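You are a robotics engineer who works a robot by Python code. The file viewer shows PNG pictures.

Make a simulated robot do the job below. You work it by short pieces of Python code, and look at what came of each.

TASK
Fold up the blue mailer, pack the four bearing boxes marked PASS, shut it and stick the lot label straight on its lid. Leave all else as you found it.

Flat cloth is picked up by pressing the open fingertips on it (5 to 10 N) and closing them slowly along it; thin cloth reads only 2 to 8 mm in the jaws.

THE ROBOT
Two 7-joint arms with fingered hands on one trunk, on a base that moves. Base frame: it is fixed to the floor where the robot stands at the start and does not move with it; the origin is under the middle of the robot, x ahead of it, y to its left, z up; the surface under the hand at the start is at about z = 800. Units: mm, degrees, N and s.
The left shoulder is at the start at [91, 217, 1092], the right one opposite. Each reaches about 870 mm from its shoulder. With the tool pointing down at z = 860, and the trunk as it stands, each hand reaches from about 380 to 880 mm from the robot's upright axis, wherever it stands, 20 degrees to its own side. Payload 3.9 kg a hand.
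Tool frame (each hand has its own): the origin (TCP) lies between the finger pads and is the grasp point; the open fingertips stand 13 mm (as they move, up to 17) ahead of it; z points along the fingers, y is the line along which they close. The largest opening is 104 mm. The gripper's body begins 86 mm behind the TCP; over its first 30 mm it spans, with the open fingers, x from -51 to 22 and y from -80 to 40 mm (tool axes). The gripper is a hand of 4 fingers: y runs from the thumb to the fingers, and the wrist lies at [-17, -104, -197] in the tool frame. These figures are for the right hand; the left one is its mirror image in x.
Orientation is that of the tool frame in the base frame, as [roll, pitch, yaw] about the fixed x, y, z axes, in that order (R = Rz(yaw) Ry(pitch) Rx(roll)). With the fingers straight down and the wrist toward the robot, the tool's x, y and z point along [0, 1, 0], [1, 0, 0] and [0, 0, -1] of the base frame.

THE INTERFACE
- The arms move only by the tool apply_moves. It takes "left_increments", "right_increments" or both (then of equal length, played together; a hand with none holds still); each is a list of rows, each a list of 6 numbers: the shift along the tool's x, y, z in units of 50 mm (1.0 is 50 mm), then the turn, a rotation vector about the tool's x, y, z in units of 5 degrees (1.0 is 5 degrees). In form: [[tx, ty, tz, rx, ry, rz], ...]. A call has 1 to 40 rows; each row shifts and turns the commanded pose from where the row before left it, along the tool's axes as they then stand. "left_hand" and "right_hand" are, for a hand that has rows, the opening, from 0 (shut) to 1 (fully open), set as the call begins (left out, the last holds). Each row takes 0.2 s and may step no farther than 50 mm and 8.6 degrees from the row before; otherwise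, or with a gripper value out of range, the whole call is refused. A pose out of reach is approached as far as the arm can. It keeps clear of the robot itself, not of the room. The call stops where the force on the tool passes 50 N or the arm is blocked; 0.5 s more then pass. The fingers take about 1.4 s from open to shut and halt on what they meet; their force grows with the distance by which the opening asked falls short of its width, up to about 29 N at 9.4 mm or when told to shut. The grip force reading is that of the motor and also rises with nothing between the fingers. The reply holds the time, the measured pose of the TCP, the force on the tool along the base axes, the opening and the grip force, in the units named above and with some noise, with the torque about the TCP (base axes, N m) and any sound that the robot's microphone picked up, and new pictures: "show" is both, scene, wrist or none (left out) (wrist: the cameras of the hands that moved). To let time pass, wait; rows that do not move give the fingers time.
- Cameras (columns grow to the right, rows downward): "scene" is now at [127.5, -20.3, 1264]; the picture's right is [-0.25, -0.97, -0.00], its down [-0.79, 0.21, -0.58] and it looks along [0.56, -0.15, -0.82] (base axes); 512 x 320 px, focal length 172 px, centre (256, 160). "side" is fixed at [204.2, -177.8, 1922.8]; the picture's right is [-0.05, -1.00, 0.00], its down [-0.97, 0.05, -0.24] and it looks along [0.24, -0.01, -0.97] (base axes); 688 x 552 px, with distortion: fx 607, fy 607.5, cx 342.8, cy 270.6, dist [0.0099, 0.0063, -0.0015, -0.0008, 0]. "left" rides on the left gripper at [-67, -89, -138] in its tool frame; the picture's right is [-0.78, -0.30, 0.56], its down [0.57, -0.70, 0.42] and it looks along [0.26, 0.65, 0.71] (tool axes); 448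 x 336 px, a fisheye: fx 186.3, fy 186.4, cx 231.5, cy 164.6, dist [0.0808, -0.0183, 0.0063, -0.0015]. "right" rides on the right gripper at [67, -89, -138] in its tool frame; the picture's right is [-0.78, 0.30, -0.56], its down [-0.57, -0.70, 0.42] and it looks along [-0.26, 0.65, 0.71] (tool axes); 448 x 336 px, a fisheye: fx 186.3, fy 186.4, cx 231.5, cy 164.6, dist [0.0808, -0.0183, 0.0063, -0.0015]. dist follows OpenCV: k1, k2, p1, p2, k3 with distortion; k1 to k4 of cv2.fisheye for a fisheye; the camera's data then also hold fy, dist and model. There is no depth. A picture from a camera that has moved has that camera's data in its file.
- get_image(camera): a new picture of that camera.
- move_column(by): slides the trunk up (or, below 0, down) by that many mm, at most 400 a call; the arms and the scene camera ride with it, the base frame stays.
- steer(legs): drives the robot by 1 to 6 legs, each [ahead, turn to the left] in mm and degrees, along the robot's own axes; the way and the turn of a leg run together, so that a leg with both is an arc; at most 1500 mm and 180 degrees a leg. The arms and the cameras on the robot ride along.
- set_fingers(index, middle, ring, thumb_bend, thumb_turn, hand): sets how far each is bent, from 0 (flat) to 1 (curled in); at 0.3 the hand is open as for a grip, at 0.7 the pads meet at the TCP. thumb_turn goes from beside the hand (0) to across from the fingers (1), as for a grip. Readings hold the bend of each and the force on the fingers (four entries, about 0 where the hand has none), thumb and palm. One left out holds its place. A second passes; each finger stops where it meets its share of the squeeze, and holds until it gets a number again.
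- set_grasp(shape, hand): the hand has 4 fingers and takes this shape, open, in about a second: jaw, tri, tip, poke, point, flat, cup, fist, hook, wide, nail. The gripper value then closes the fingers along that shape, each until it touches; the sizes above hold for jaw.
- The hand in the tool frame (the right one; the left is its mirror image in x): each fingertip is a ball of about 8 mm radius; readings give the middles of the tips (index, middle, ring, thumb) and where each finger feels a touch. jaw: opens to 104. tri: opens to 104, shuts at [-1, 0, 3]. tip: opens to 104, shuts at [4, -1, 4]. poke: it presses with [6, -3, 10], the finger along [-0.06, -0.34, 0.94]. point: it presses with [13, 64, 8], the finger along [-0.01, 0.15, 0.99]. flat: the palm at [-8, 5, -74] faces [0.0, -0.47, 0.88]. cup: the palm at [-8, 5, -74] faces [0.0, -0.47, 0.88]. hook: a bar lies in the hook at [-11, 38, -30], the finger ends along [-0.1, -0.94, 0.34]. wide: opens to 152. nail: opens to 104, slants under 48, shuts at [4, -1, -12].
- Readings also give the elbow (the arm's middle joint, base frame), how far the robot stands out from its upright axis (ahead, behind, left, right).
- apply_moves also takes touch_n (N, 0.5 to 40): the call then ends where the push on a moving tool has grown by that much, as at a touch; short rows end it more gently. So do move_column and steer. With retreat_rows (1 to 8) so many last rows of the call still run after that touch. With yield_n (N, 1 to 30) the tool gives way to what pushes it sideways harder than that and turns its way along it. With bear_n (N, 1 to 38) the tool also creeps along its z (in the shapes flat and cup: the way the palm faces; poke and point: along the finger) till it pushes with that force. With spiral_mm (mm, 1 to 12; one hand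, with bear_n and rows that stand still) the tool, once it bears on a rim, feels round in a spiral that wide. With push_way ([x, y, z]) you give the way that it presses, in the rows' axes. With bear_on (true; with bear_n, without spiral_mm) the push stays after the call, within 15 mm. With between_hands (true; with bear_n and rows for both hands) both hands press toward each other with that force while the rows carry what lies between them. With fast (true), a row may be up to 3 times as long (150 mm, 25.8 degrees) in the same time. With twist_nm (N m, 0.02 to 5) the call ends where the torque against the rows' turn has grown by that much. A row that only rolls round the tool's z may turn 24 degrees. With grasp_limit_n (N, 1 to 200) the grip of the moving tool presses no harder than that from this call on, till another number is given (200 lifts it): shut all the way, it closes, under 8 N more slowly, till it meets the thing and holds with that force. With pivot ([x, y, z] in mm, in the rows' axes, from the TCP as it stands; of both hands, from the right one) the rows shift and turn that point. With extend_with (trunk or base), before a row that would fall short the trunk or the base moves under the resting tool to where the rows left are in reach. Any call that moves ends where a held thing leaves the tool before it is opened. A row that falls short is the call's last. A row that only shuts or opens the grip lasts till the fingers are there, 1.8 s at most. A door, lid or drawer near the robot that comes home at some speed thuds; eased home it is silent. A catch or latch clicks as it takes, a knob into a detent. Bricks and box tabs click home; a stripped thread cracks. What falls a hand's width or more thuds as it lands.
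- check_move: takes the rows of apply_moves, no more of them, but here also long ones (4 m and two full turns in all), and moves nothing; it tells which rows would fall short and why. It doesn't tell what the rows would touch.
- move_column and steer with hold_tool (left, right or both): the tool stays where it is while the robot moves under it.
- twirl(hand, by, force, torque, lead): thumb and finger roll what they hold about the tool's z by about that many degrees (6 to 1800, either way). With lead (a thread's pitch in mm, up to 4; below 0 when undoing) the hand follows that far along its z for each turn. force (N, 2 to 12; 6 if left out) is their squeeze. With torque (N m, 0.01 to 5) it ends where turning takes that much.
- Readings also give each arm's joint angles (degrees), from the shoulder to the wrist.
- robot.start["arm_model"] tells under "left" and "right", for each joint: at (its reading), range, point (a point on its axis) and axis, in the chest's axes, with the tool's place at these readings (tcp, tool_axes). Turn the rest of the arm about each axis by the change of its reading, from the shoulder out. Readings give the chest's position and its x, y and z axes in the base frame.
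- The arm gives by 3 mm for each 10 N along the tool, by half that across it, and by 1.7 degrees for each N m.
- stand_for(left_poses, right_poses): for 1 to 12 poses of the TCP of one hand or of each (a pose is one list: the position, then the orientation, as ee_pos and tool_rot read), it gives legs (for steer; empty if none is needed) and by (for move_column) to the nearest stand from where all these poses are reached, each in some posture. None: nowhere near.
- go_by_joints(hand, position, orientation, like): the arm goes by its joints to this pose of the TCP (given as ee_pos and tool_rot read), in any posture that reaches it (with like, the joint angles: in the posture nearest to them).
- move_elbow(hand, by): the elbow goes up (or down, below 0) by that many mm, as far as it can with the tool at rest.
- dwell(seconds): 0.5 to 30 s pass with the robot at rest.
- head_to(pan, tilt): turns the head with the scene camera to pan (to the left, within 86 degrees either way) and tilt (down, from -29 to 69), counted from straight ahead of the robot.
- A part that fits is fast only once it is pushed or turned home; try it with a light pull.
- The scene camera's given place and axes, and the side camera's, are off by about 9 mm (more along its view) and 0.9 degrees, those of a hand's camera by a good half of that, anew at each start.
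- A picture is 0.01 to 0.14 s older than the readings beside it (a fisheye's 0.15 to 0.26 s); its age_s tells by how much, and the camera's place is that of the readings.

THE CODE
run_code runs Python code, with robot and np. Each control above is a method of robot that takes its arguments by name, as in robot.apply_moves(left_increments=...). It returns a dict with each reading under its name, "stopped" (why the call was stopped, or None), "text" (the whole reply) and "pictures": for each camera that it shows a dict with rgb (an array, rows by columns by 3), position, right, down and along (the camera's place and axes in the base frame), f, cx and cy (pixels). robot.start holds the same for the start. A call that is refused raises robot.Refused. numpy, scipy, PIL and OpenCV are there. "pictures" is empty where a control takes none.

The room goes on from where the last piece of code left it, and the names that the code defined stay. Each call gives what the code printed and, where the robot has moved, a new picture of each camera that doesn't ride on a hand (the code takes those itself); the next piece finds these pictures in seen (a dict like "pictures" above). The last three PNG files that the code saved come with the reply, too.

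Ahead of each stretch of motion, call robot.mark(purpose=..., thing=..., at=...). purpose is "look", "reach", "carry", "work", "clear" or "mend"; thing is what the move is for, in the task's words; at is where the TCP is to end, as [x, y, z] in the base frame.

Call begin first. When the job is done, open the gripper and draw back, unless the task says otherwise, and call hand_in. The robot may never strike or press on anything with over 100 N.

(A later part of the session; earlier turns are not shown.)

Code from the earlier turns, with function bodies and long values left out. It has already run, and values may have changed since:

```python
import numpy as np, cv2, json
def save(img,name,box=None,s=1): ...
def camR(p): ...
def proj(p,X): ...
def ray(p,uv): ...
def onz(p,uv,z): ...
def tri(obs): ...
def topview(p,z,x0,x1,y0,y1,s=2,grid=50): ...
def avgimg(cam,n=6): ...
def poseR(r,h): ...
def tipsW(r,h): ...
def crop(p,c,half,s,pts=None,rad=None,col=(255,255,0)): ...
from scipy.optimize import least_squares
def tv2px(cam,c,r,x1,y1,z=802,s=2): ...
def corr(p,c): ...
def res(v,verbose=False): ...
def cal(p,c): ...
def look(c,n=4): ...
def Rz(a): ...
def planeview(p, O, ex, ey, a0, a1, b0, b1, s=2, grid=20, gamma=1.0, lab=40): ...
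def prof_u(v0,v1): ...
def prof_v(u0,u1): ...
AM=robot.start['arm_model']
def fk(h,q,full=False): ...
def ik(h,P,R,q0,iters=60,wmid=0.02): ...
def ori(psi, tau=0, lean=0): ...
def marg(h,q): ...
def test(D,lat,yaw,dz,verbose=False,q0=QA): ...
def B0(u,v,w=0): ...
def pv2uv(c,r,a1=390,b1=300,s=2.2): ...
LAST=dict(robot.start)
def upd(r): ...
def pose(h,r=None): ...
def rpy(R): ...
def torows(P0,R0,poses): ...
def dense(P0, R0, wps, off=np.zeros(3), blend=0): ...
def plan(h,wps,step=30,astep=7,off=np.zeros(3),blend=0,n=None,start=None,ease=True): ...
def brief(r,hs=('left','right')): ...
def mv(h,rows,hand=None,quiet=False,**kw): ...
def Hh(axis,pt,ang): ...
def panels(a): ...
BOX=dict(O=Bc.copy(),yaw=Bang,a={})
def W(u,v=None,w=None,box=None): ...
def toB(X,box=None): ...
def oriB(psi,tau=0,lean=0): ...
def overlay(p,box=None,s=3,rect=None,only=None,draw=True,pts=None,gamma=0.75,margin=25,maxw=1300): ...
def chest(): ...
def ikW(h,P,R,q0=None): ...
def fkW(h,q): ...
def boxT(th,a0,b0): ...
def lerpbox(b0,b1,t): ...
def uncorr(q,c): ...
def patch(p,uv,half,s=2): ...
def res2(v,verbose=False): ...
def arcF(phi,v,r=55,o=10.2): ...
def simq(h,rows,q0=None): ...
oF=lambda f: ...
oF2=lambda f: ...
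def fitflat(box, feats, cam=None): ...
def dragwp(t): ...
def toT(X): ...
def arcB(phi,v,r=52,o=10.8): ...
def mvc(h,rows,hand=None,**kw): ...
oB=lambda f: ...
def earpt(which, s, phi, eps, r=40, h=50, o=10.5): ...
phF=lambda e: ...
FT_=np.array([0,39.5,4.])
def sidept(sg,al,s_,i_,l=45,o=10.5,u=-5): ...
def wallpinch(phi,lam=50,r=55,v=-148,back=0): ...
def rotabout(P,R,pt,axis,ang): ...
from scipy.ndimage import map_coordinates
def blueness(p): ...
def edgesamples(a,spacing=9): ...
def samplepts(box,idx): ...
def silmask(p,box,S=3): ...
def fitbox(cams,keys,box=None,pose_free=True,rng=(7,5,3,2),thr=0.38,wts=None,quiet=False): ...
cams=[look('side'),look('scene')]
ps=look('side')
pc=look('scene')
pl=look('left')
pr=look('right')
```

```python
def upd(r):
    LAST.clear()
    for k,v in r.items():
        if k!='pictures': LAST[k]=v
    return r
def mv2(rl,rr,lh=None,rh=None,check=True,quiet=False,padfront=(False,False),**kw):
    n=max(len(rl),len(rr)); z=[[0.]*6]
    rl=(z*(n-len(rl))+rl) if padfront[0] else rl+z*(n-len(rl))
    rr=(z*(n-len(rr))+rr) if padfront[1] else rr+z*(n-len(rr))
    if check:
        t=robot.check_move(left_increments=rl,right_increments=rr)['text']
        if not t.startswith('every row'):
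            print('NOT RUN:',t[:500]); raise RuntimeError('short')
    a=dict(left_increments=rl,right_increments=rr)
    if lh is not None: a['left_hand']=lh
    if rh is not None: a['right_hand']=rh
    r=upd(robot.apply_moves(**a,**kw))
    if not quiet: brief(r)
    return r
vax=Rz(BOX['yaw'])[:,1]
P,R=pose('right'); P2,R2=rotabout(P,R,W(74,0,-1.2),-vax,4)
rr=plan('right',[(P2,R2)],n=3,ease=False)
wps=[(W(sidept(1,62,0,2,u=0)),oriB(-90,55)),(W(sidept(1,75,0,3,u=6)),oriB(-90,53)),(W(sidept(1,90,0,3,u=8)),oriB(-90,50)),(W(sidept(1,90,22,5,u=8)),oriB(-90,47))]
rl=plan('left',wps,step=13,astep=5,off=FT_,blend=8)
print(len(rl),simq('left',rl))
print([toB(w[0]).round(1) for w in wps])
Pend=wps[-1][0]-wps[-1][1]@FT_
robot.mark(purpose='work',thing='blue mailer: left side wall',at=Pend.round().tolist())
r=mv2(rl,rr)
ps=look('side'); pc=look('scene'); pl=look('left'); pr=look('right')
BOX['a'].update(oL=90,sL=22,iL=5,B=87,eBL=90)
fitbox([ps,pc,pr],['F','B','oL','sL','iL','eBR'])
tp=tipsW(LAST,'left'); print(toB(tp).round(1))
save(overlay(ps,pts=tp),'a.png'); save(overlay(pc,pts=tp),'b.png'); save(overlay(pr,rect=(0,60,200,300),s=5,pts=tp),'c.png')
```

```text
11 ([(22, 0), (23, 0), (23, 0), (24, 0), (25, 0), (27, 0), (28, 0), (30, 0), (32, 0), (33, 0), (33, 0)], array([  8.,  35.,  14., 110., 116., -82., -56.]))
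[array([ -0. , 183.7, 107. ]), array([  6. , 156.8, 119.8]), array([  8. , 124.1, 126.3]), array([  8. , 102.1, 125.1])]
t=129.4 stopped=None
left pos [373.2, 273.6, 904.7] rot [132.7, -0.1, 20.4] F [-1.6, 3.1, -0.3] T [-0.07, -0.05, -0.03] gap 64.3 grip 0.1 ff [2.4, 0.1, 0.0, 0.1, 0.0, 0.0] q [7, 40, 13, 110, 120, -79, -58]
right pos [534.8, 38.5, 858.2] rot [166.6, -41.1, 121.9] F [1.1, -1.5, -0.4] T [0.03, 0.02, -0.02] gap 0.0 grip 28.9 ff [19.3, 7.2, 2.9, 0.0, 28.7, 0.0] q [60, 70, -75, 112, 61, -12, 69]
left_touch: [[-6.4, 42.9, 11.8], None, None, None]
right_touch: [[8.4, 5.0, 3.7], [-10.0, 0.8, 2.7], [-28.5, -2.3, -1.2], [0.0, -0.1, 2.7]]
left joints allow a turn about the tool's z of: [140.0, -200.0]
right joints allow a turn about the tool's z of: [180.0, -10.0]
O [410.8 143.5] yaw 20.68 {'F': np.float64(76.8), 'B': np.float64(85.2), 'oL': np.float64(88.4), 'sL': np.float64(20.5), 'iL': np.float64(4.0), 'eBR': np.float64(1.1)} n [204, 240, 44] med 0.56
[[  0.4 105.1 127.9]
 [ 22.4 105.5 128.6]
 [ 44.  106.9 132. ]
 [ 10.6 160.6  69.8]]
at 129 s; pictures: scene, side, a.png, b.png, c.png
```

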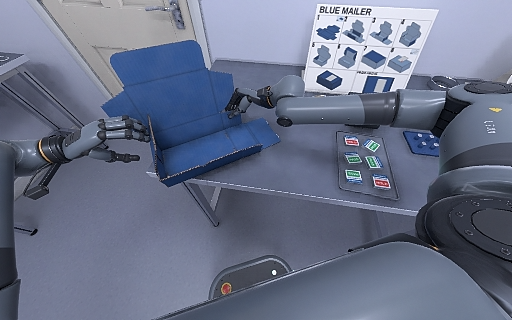

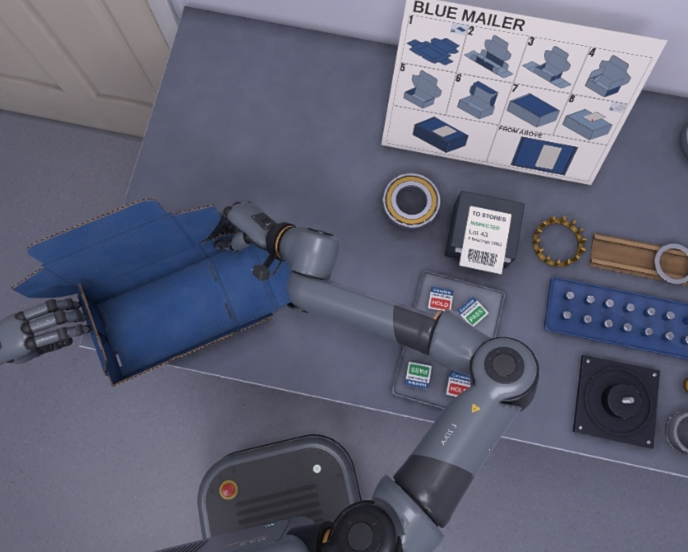

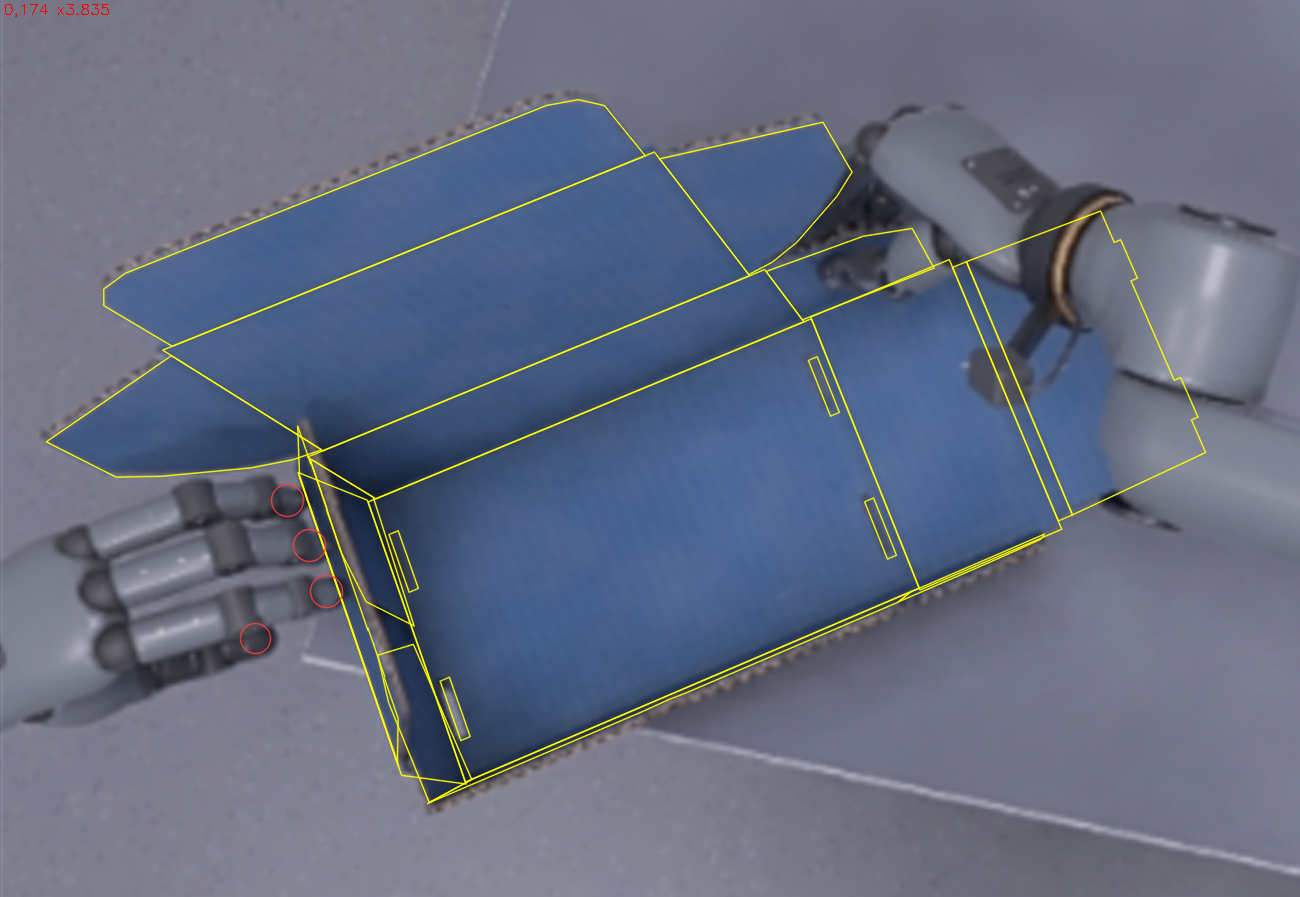

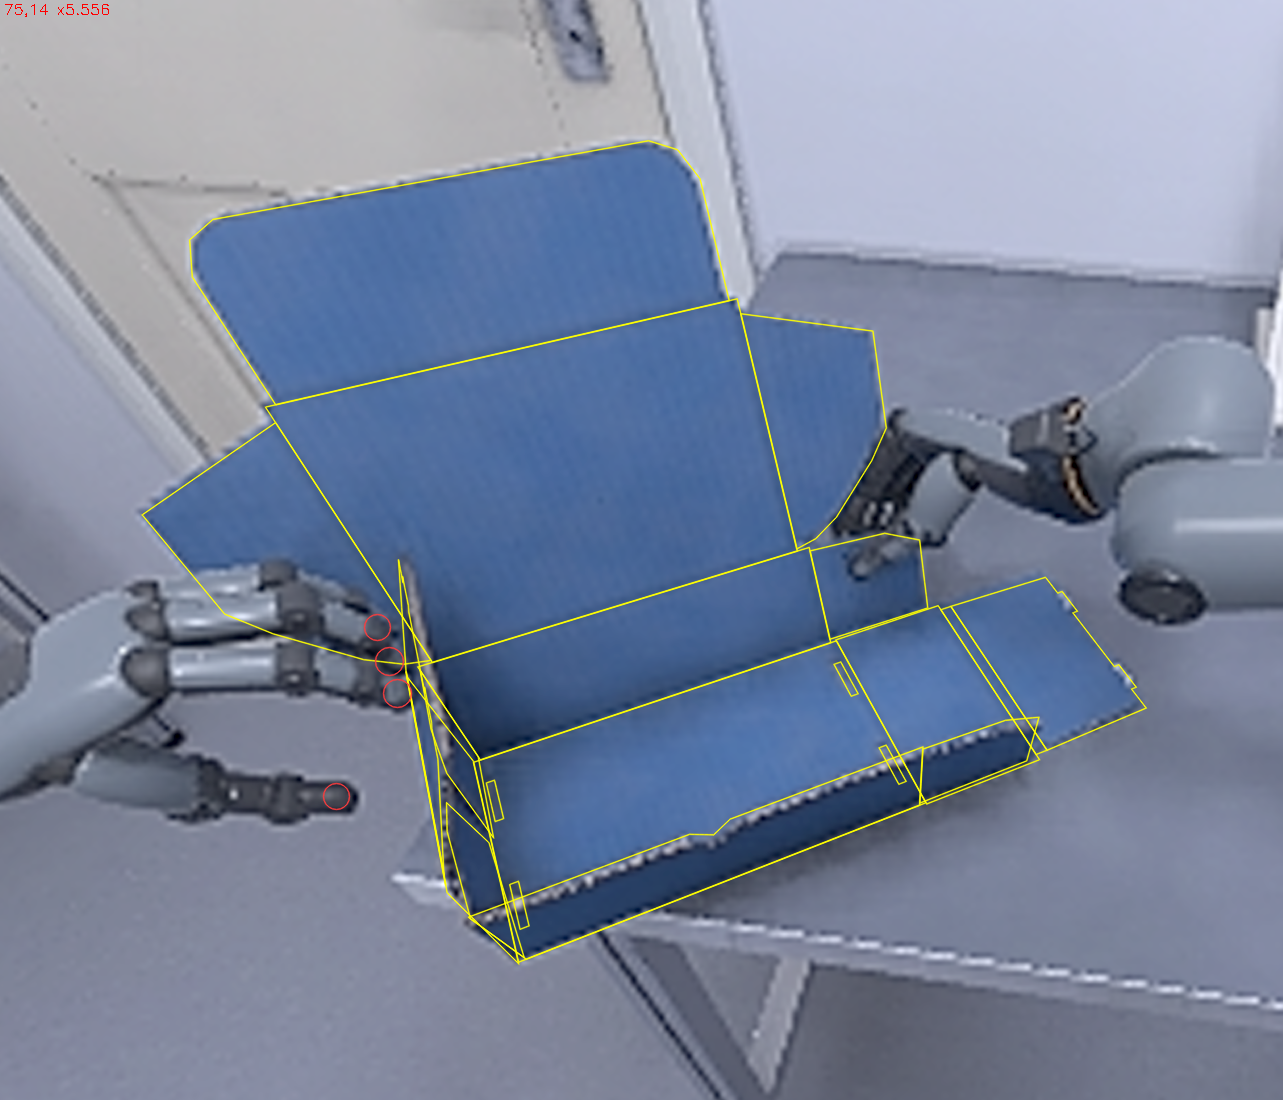

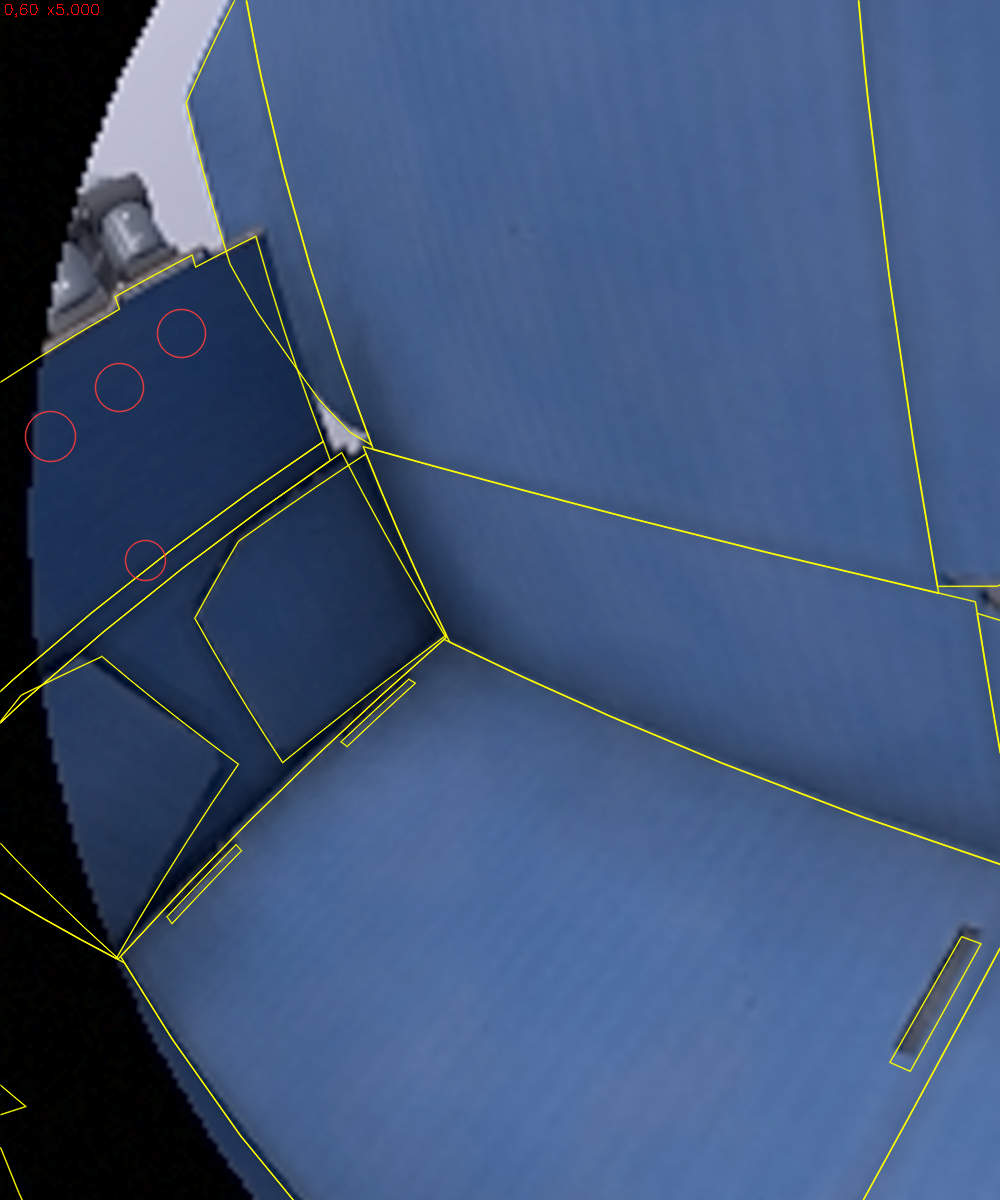

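```python
wps=[(W(sidept(1,90,45,6,u=5)),oriB(-90,44)),(W(sidept(1,90,65,8,u=2)),oriB(-90,41)),(W(sidept(1,90,82,10,u=-2,l=43)),oriB(-90,36))]
for p_,R_ in wps: print(toB(p_).round(1), toB(p_+R_@(np.array([0,-40.5,2])-FT_)).round(1))
rl=plan('left',wps,step=11,astep=5,off=FT_,blend=6)
print(len(rl),simq('left',rl))
Pend=wps[-1][0]-wps[-1][1]@FT_
robot.mark(purpose='work',thing='blue mailer: left side wall',at=Pend.round().tolist())
r=mvc('left',rl); brief(r,('right',))
def looks():
    global ps,pc,pl,pr
    ps=look('side'); pc=look('scene'); pl=look('left'); pr=look('right')
looks()
BOX['a'].update(oL=90,sL=80,iL=10)
fitbox([ps,pc,pr],['F','B','oL','eBR'])
tp=tipsW(LAST,'left'); print(toB(tp).round(1))
save(overlay(pl,rect=(120,60,400,300),s=4.5,pts=tp),'a.png'); save(overlay(pc,pts=tp),'b.png'); save(overlay(pr,rect=(0,60,200,300),s=5,pts=tp),'c.png')
```

```text
[  5.   82.3 115.1] [  5.  141.3  60.9]
[ 2.  69.2 99.7] [  2.  130.9  48.7]
[-2.  65.2 83.3] [ -2.  131.1  37.9]
8 ([(34, 0), (33, 0), (32, 0), (31, 0), (30, 0), (29, 0), (28, 0), (28, 0)], array([  8.,  42.,   4., 116., 108., -74., -53.]))
t=131.5 stopped=None
left pos [374.7, 234.9, 866.8] rot [143.7, -0.2, 21.3] F [0.4, 1.7, 7.4] T [-0.27, -0.1, 0.03] gap 66.2 grip 0.0 ff [2.2, 4.4, 0.0, 0.0, 0.0, 0.0] q [7, 42, 4, 116, 109, -73, -53]
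left_touch: [[-11.2, 36.1, 8.9], [10.6, 42.0, 13.6], None, None]
right_touch: [[6.7, 5.2, 4.2], [-10.4, 1.0, 3.0], [-27.4, -1.9, -0.6], [-1.2, 0.0, 4.3]]
left joints allow a turn about the tool's z of: [150.0, -180.0]
t=131.5 stopped=None
right pos [534.4, 38.9, 858.6] rot [166.4, -41.1, 122.1] F [0.1, -0.8, 0.0] T [0.01, 0.05, -0.03] gap 0.0 grip 29.1 ff [19.1, 7.3, 3.0, 0.1, 28.7, 0.0] q [60, 70, -75, 112, 61, -13, 69]
left_touch: [[-11.2, 36.1, 8.9], [10.6, 42.0, 13.6], None, None]
right_touch: [[6.7, 5.2, 4.2], [-10.4, 1.0, 3.0], [-27.4, -1.9, -0.6], [-1.2, 0.0, 4.3]]
left joints allow a turn about the tool's z of: [150.0, -180.0]
O [407.9 141.5] yaw 21.97 {'F': np.float64(78.1), 'B': np.float64(85.0), 'oL': np.float64(89.5), 'eBR': np.float64(2.3)} n [228, 211, 53] med 0.53
[[ -7.9  63.3  85.1]
 [ 14.   62.2  85.5]
 [ 37.1  65.6  88.2]
 [  4.2 130.4  37.4]]
at 132 s; pictures: scene, side, a.png, b.png, c.png
```

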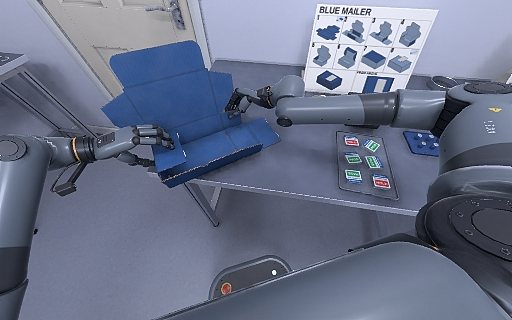

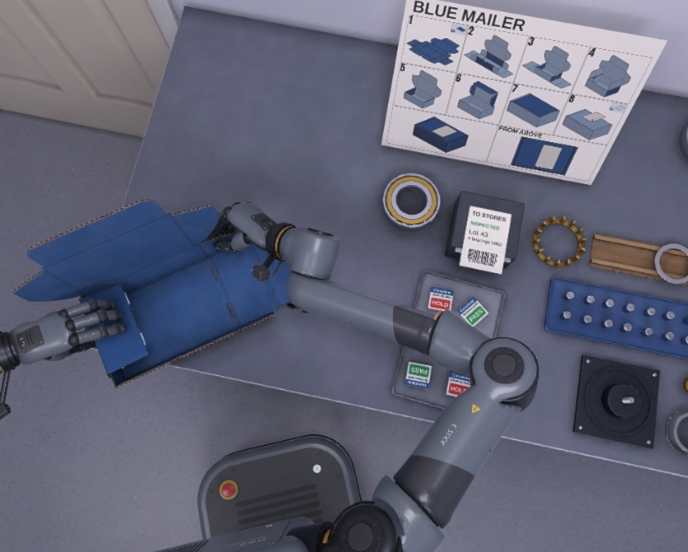

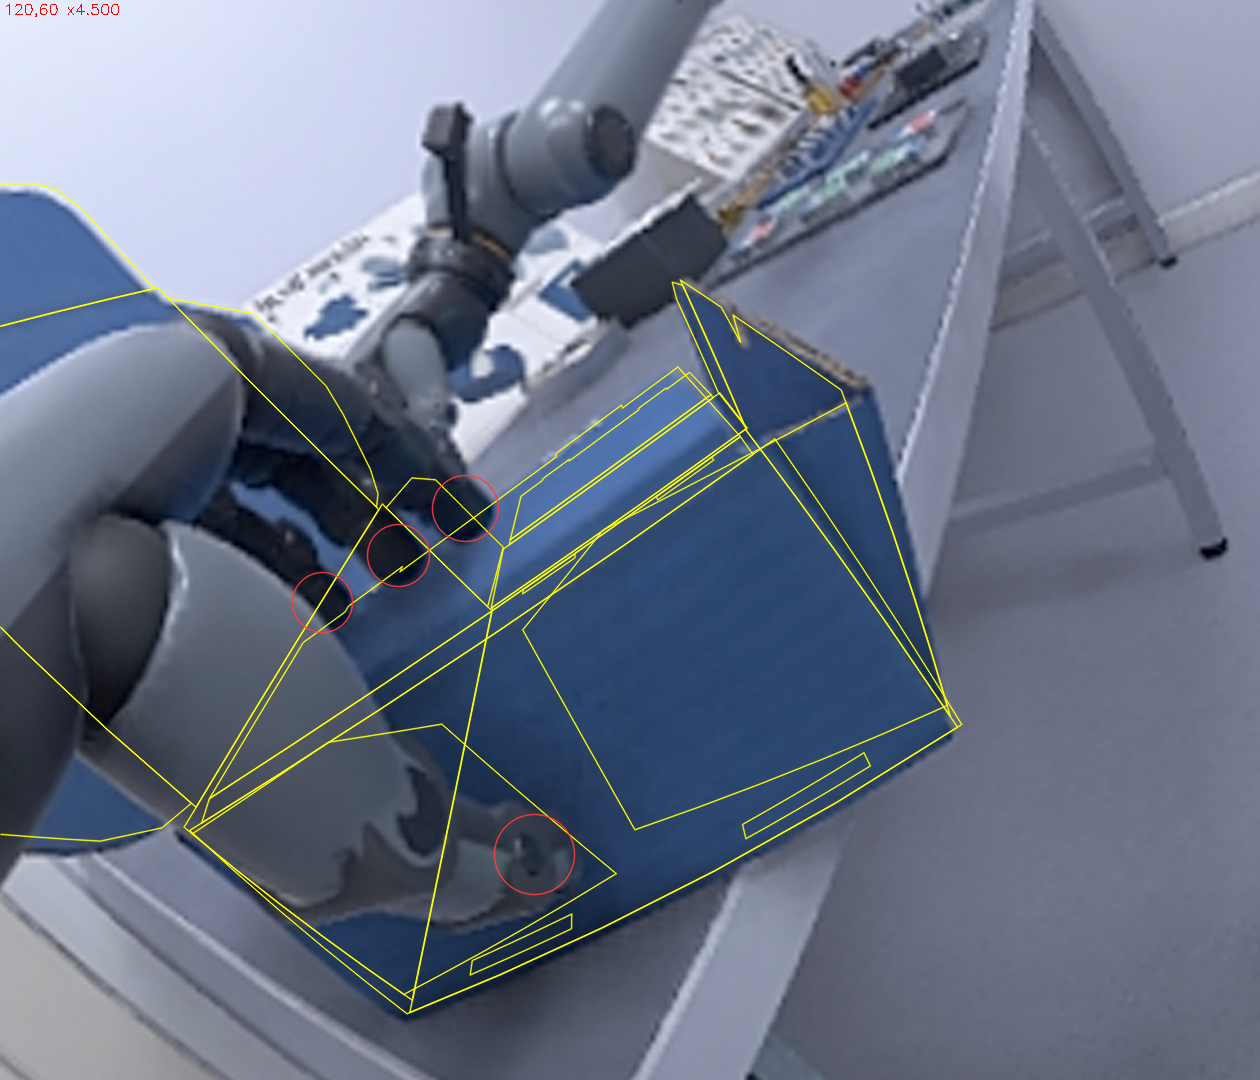

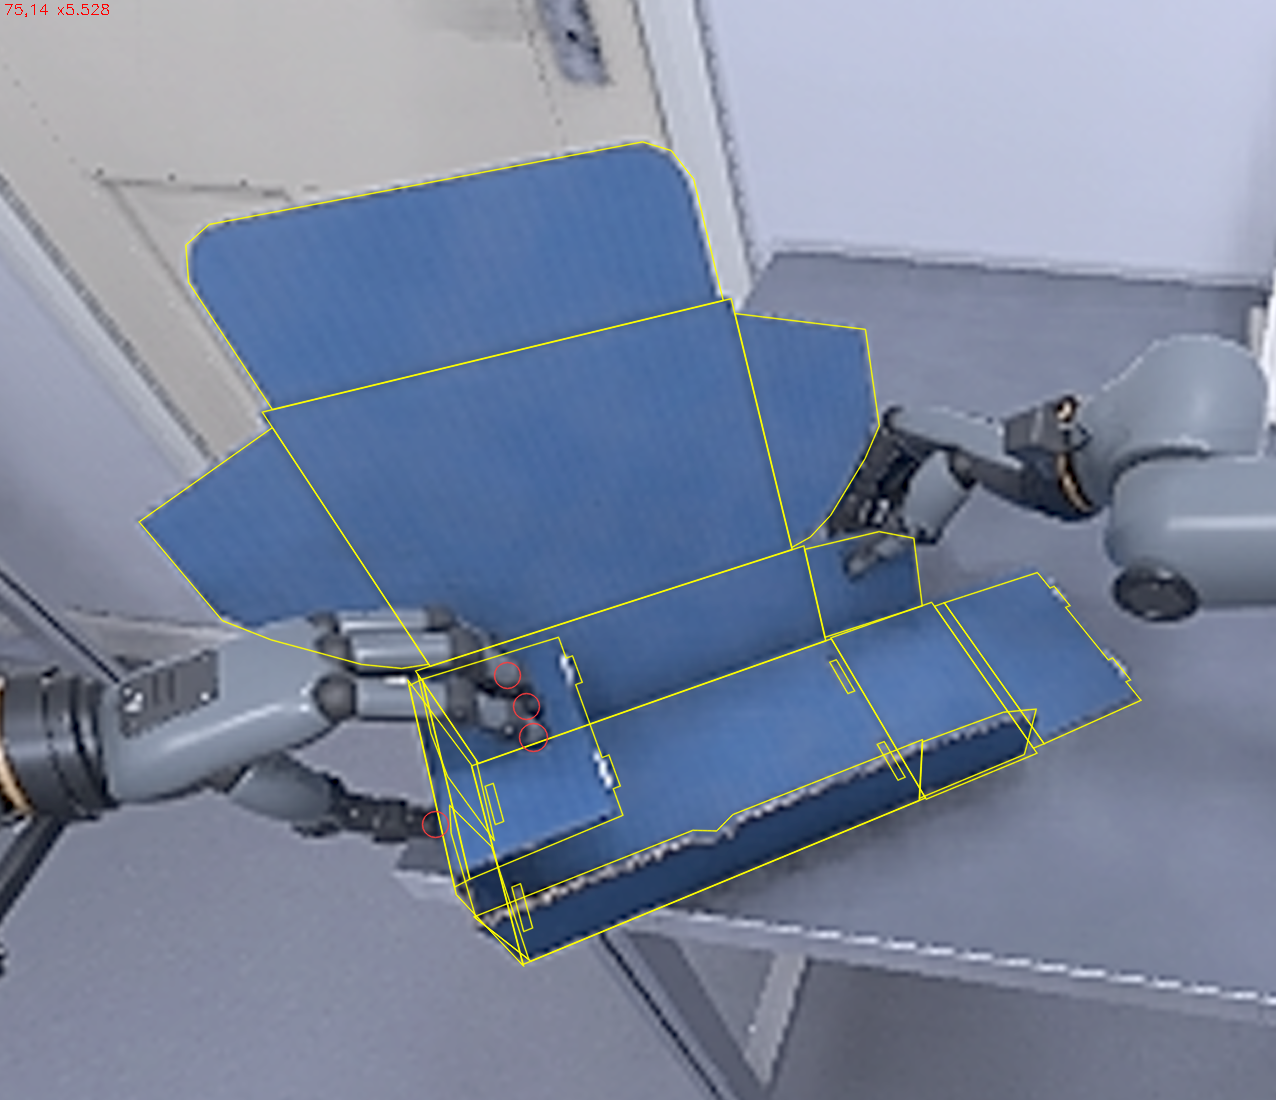

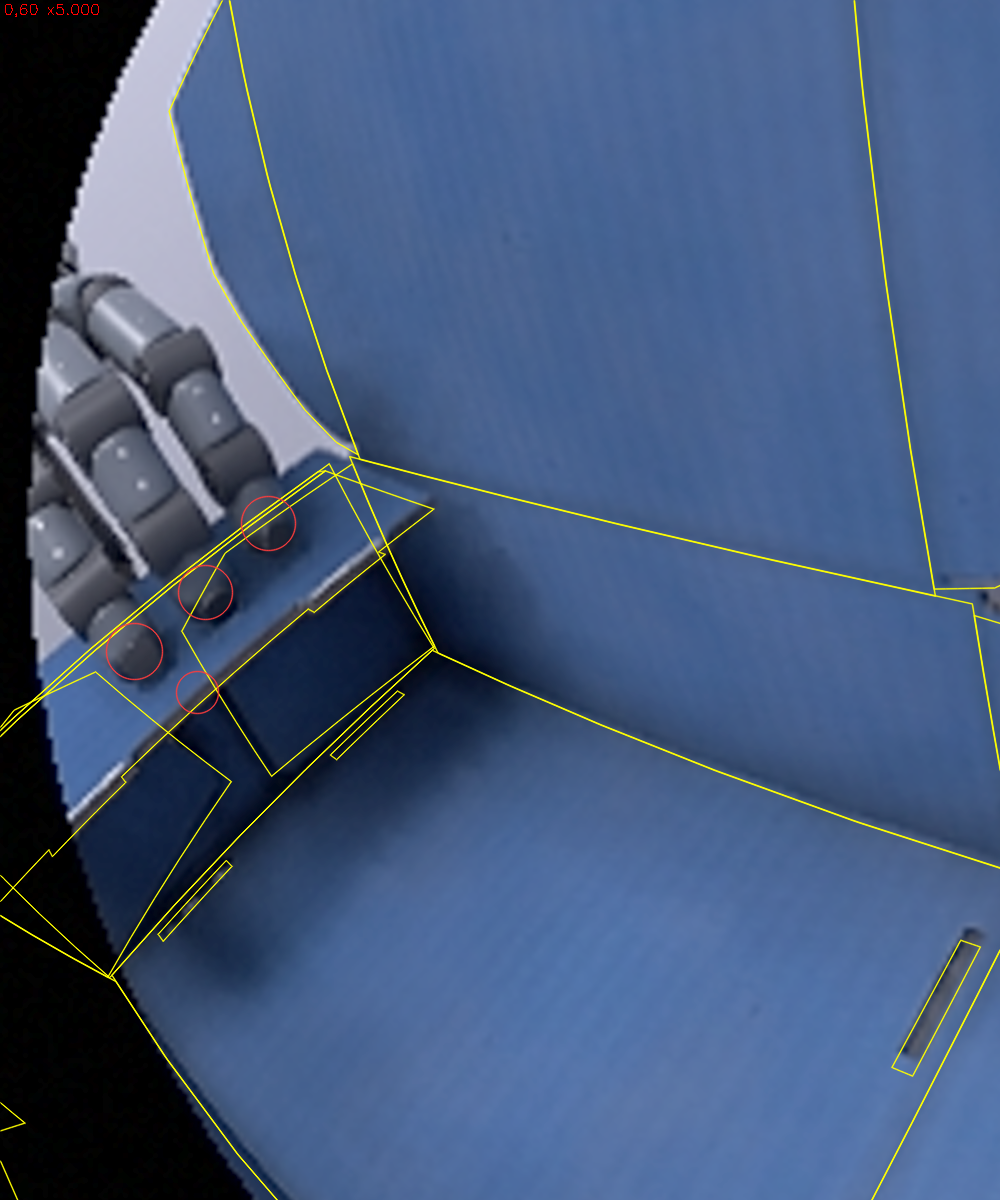

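```python
pl=look('left',8); pr=look('right',8); pc=look('scene',8)
save(overlay(pl,rect=(210,110,350,230),s=9,draw=False,gamma=0.55),'a.png'); save(overlay(pr,rect=(0,130,120,270),s=8,draw=False,gamma=0.5),'c.png')
save(overlay(pc,rect=(135,115,215,200),s=12,draw=False,gamma=0.55),'b.png')
```

```text
at 132 s; pictures: a.png, c.png, b.png
```

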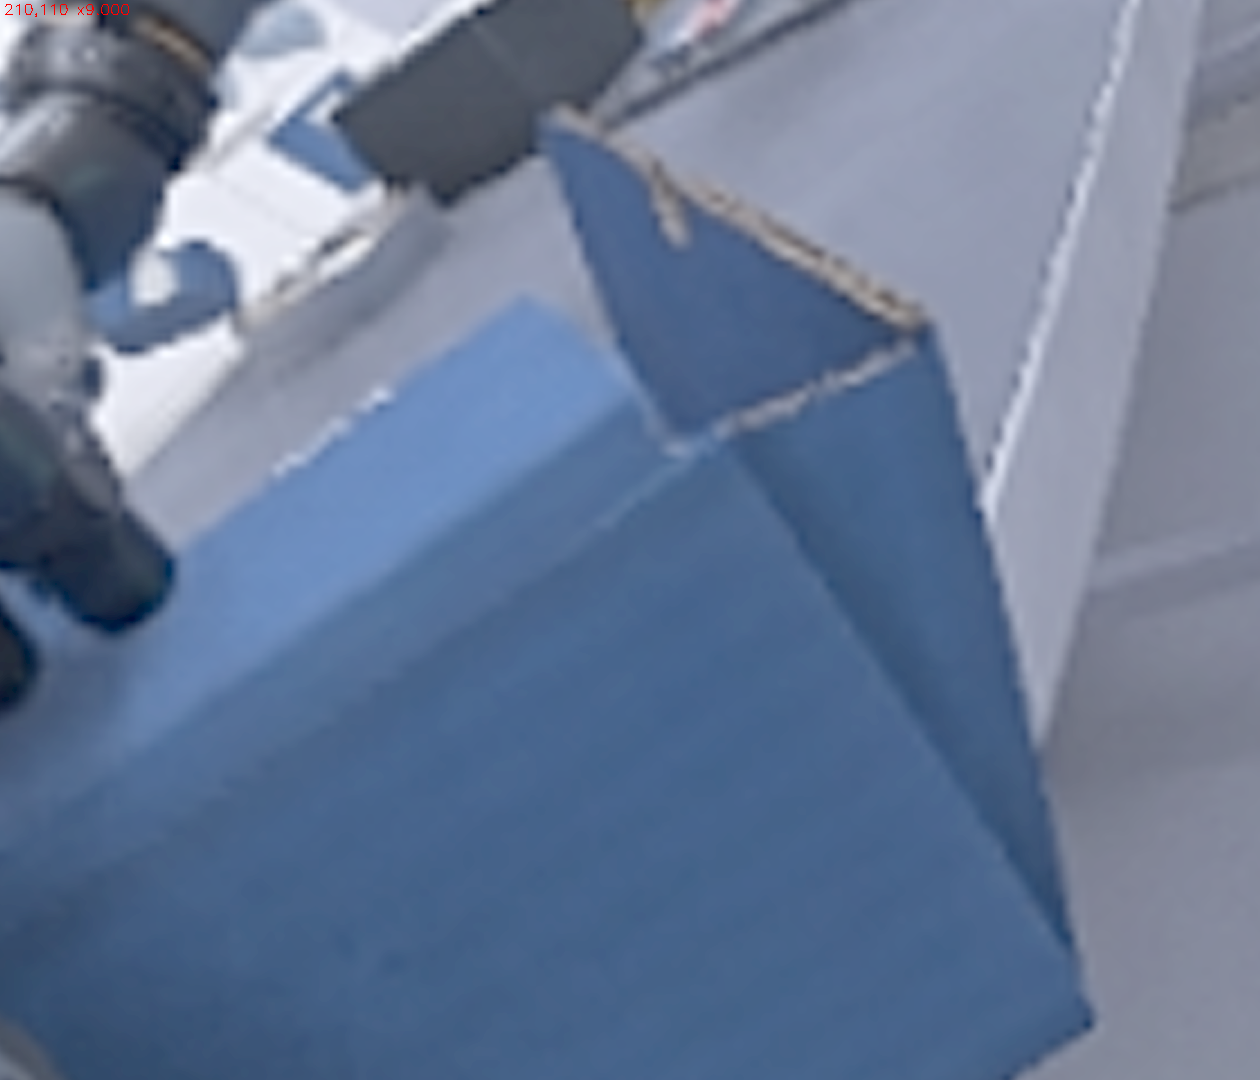

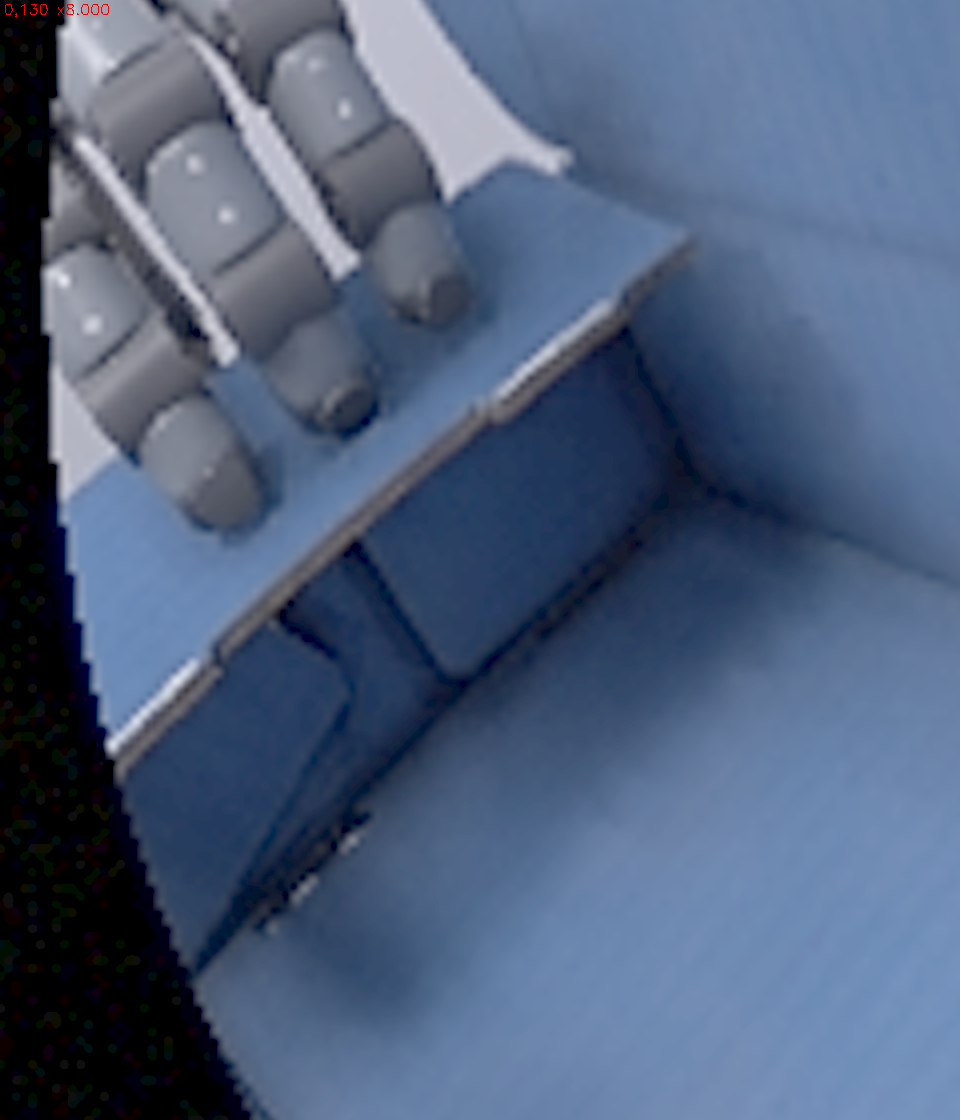

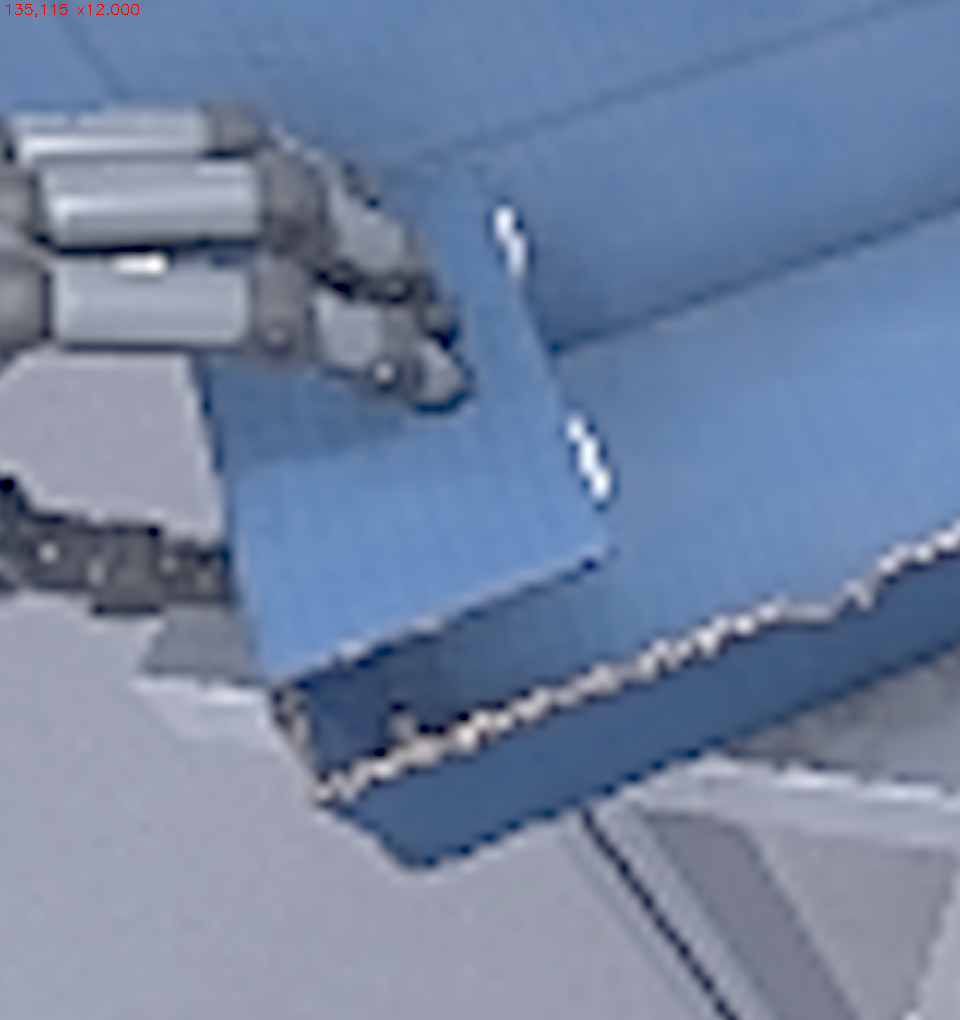

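```python
def rollpose(sg,th,tau,u=-6,l=45,vth=127.5):
    f=sidept(sg,90,th,th,l=l,u=u); dv=vth-abs(f[1]); d=dv/np.cos(np.radians(tau))
    R=oriB(-90*sg,tau); P=W(f)-R@np.array([0,d/2,3.5])
    return P,R,(d-16.5)/104
BOX['a'].update(sL=47,iL=47)
P1,R1,op=rollpose(1,54,30,l=46); P2,R2,op=rollpose(1,62,22,l=46)
print(toB(pose('left')[0]).round(1),toB(P1).round(1),toB(P2).round(1),op)
rl=plan('left',[(P1,R1),(P2,R2)],n=4,ease=False)
print(simq('left',rl))
robot.mark(purpose='work',thing='blue mailer: left side wall',at=P2.round().tolist())
r=mvc('left',rl,hand=float(op)); print(r['right_wrist_force'],r['right_torque'])
looks()
BOX['a'].update(oL=90,sL=62,iL=62)
fitbox([ps,pc,pr,pl],['F','B','oL','eBR'])
tp=tipsW(LAST,'left'); print(toB(tp).round(1))
save(overlay(pl,rect=(120,60,400,300),s=4.5,pts=tp),'a.png'); save(overlay(pc,pts=tp),'b.png'); save(overlay(pr,rect=(0,100,160,300),s=5.5,pts=tp),'c.png')
```

```text
[ 4.2 99.1 64.5] [-6.  97.  57.9] [-6.  97.7 50.5] 0.48566032818503974
([(25, 0), (23, 0), (22, 0), (22, 0)], array([ 11.,  54.,  -5., 122., 101., -69., -43.]))
t=132.8 stopped=None
left pos [368.3, 232.0, 868.0] rot [155.3, -0.6, 22.6] F [3.5, 9.9, 33.9] T [-1.46, -0.51, 0.27] gap 61.5 grip 4.9 ff [17.5, 13.1, 1.7, 0.0, 0.1, 0.1] q [10, 50, -1, 122, 101, -71, -43]
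left_touch: [[-11.8, 41.7, 9.1], [8.7, 45.5, 11.3], [36.9, 39.4, 8.6], None]
right_touch: [[8.6, 5.6, 3.4], [-9.2, 1.7, 3.6], [-27.9, -1.3, -0.7], [-1.3, 0.3, 4.2]]
left joints allow a turn about the tool's z of: [160.0, -170.0]
[2.7, -0.8, -1.1] [-0.01, 0.1, -0.05]
O [407.9 141.9] yaw 21.95 {'F': np.float64(78.1), 'B': np.float64(85.1), 'oL': np.float64(89.6), 'eBR': np.float64(3.1)} n [227, 206, 51, 173] med 0.67
[[-13.1  57.2  80.2]
 [  7.8  55.6  82.2]
 [ 30.6  61.6  82.6]
 [ -3.2 125.5  49.4]]
at 135 s; pictures: scene, side, a.png, b.png, c.png
```

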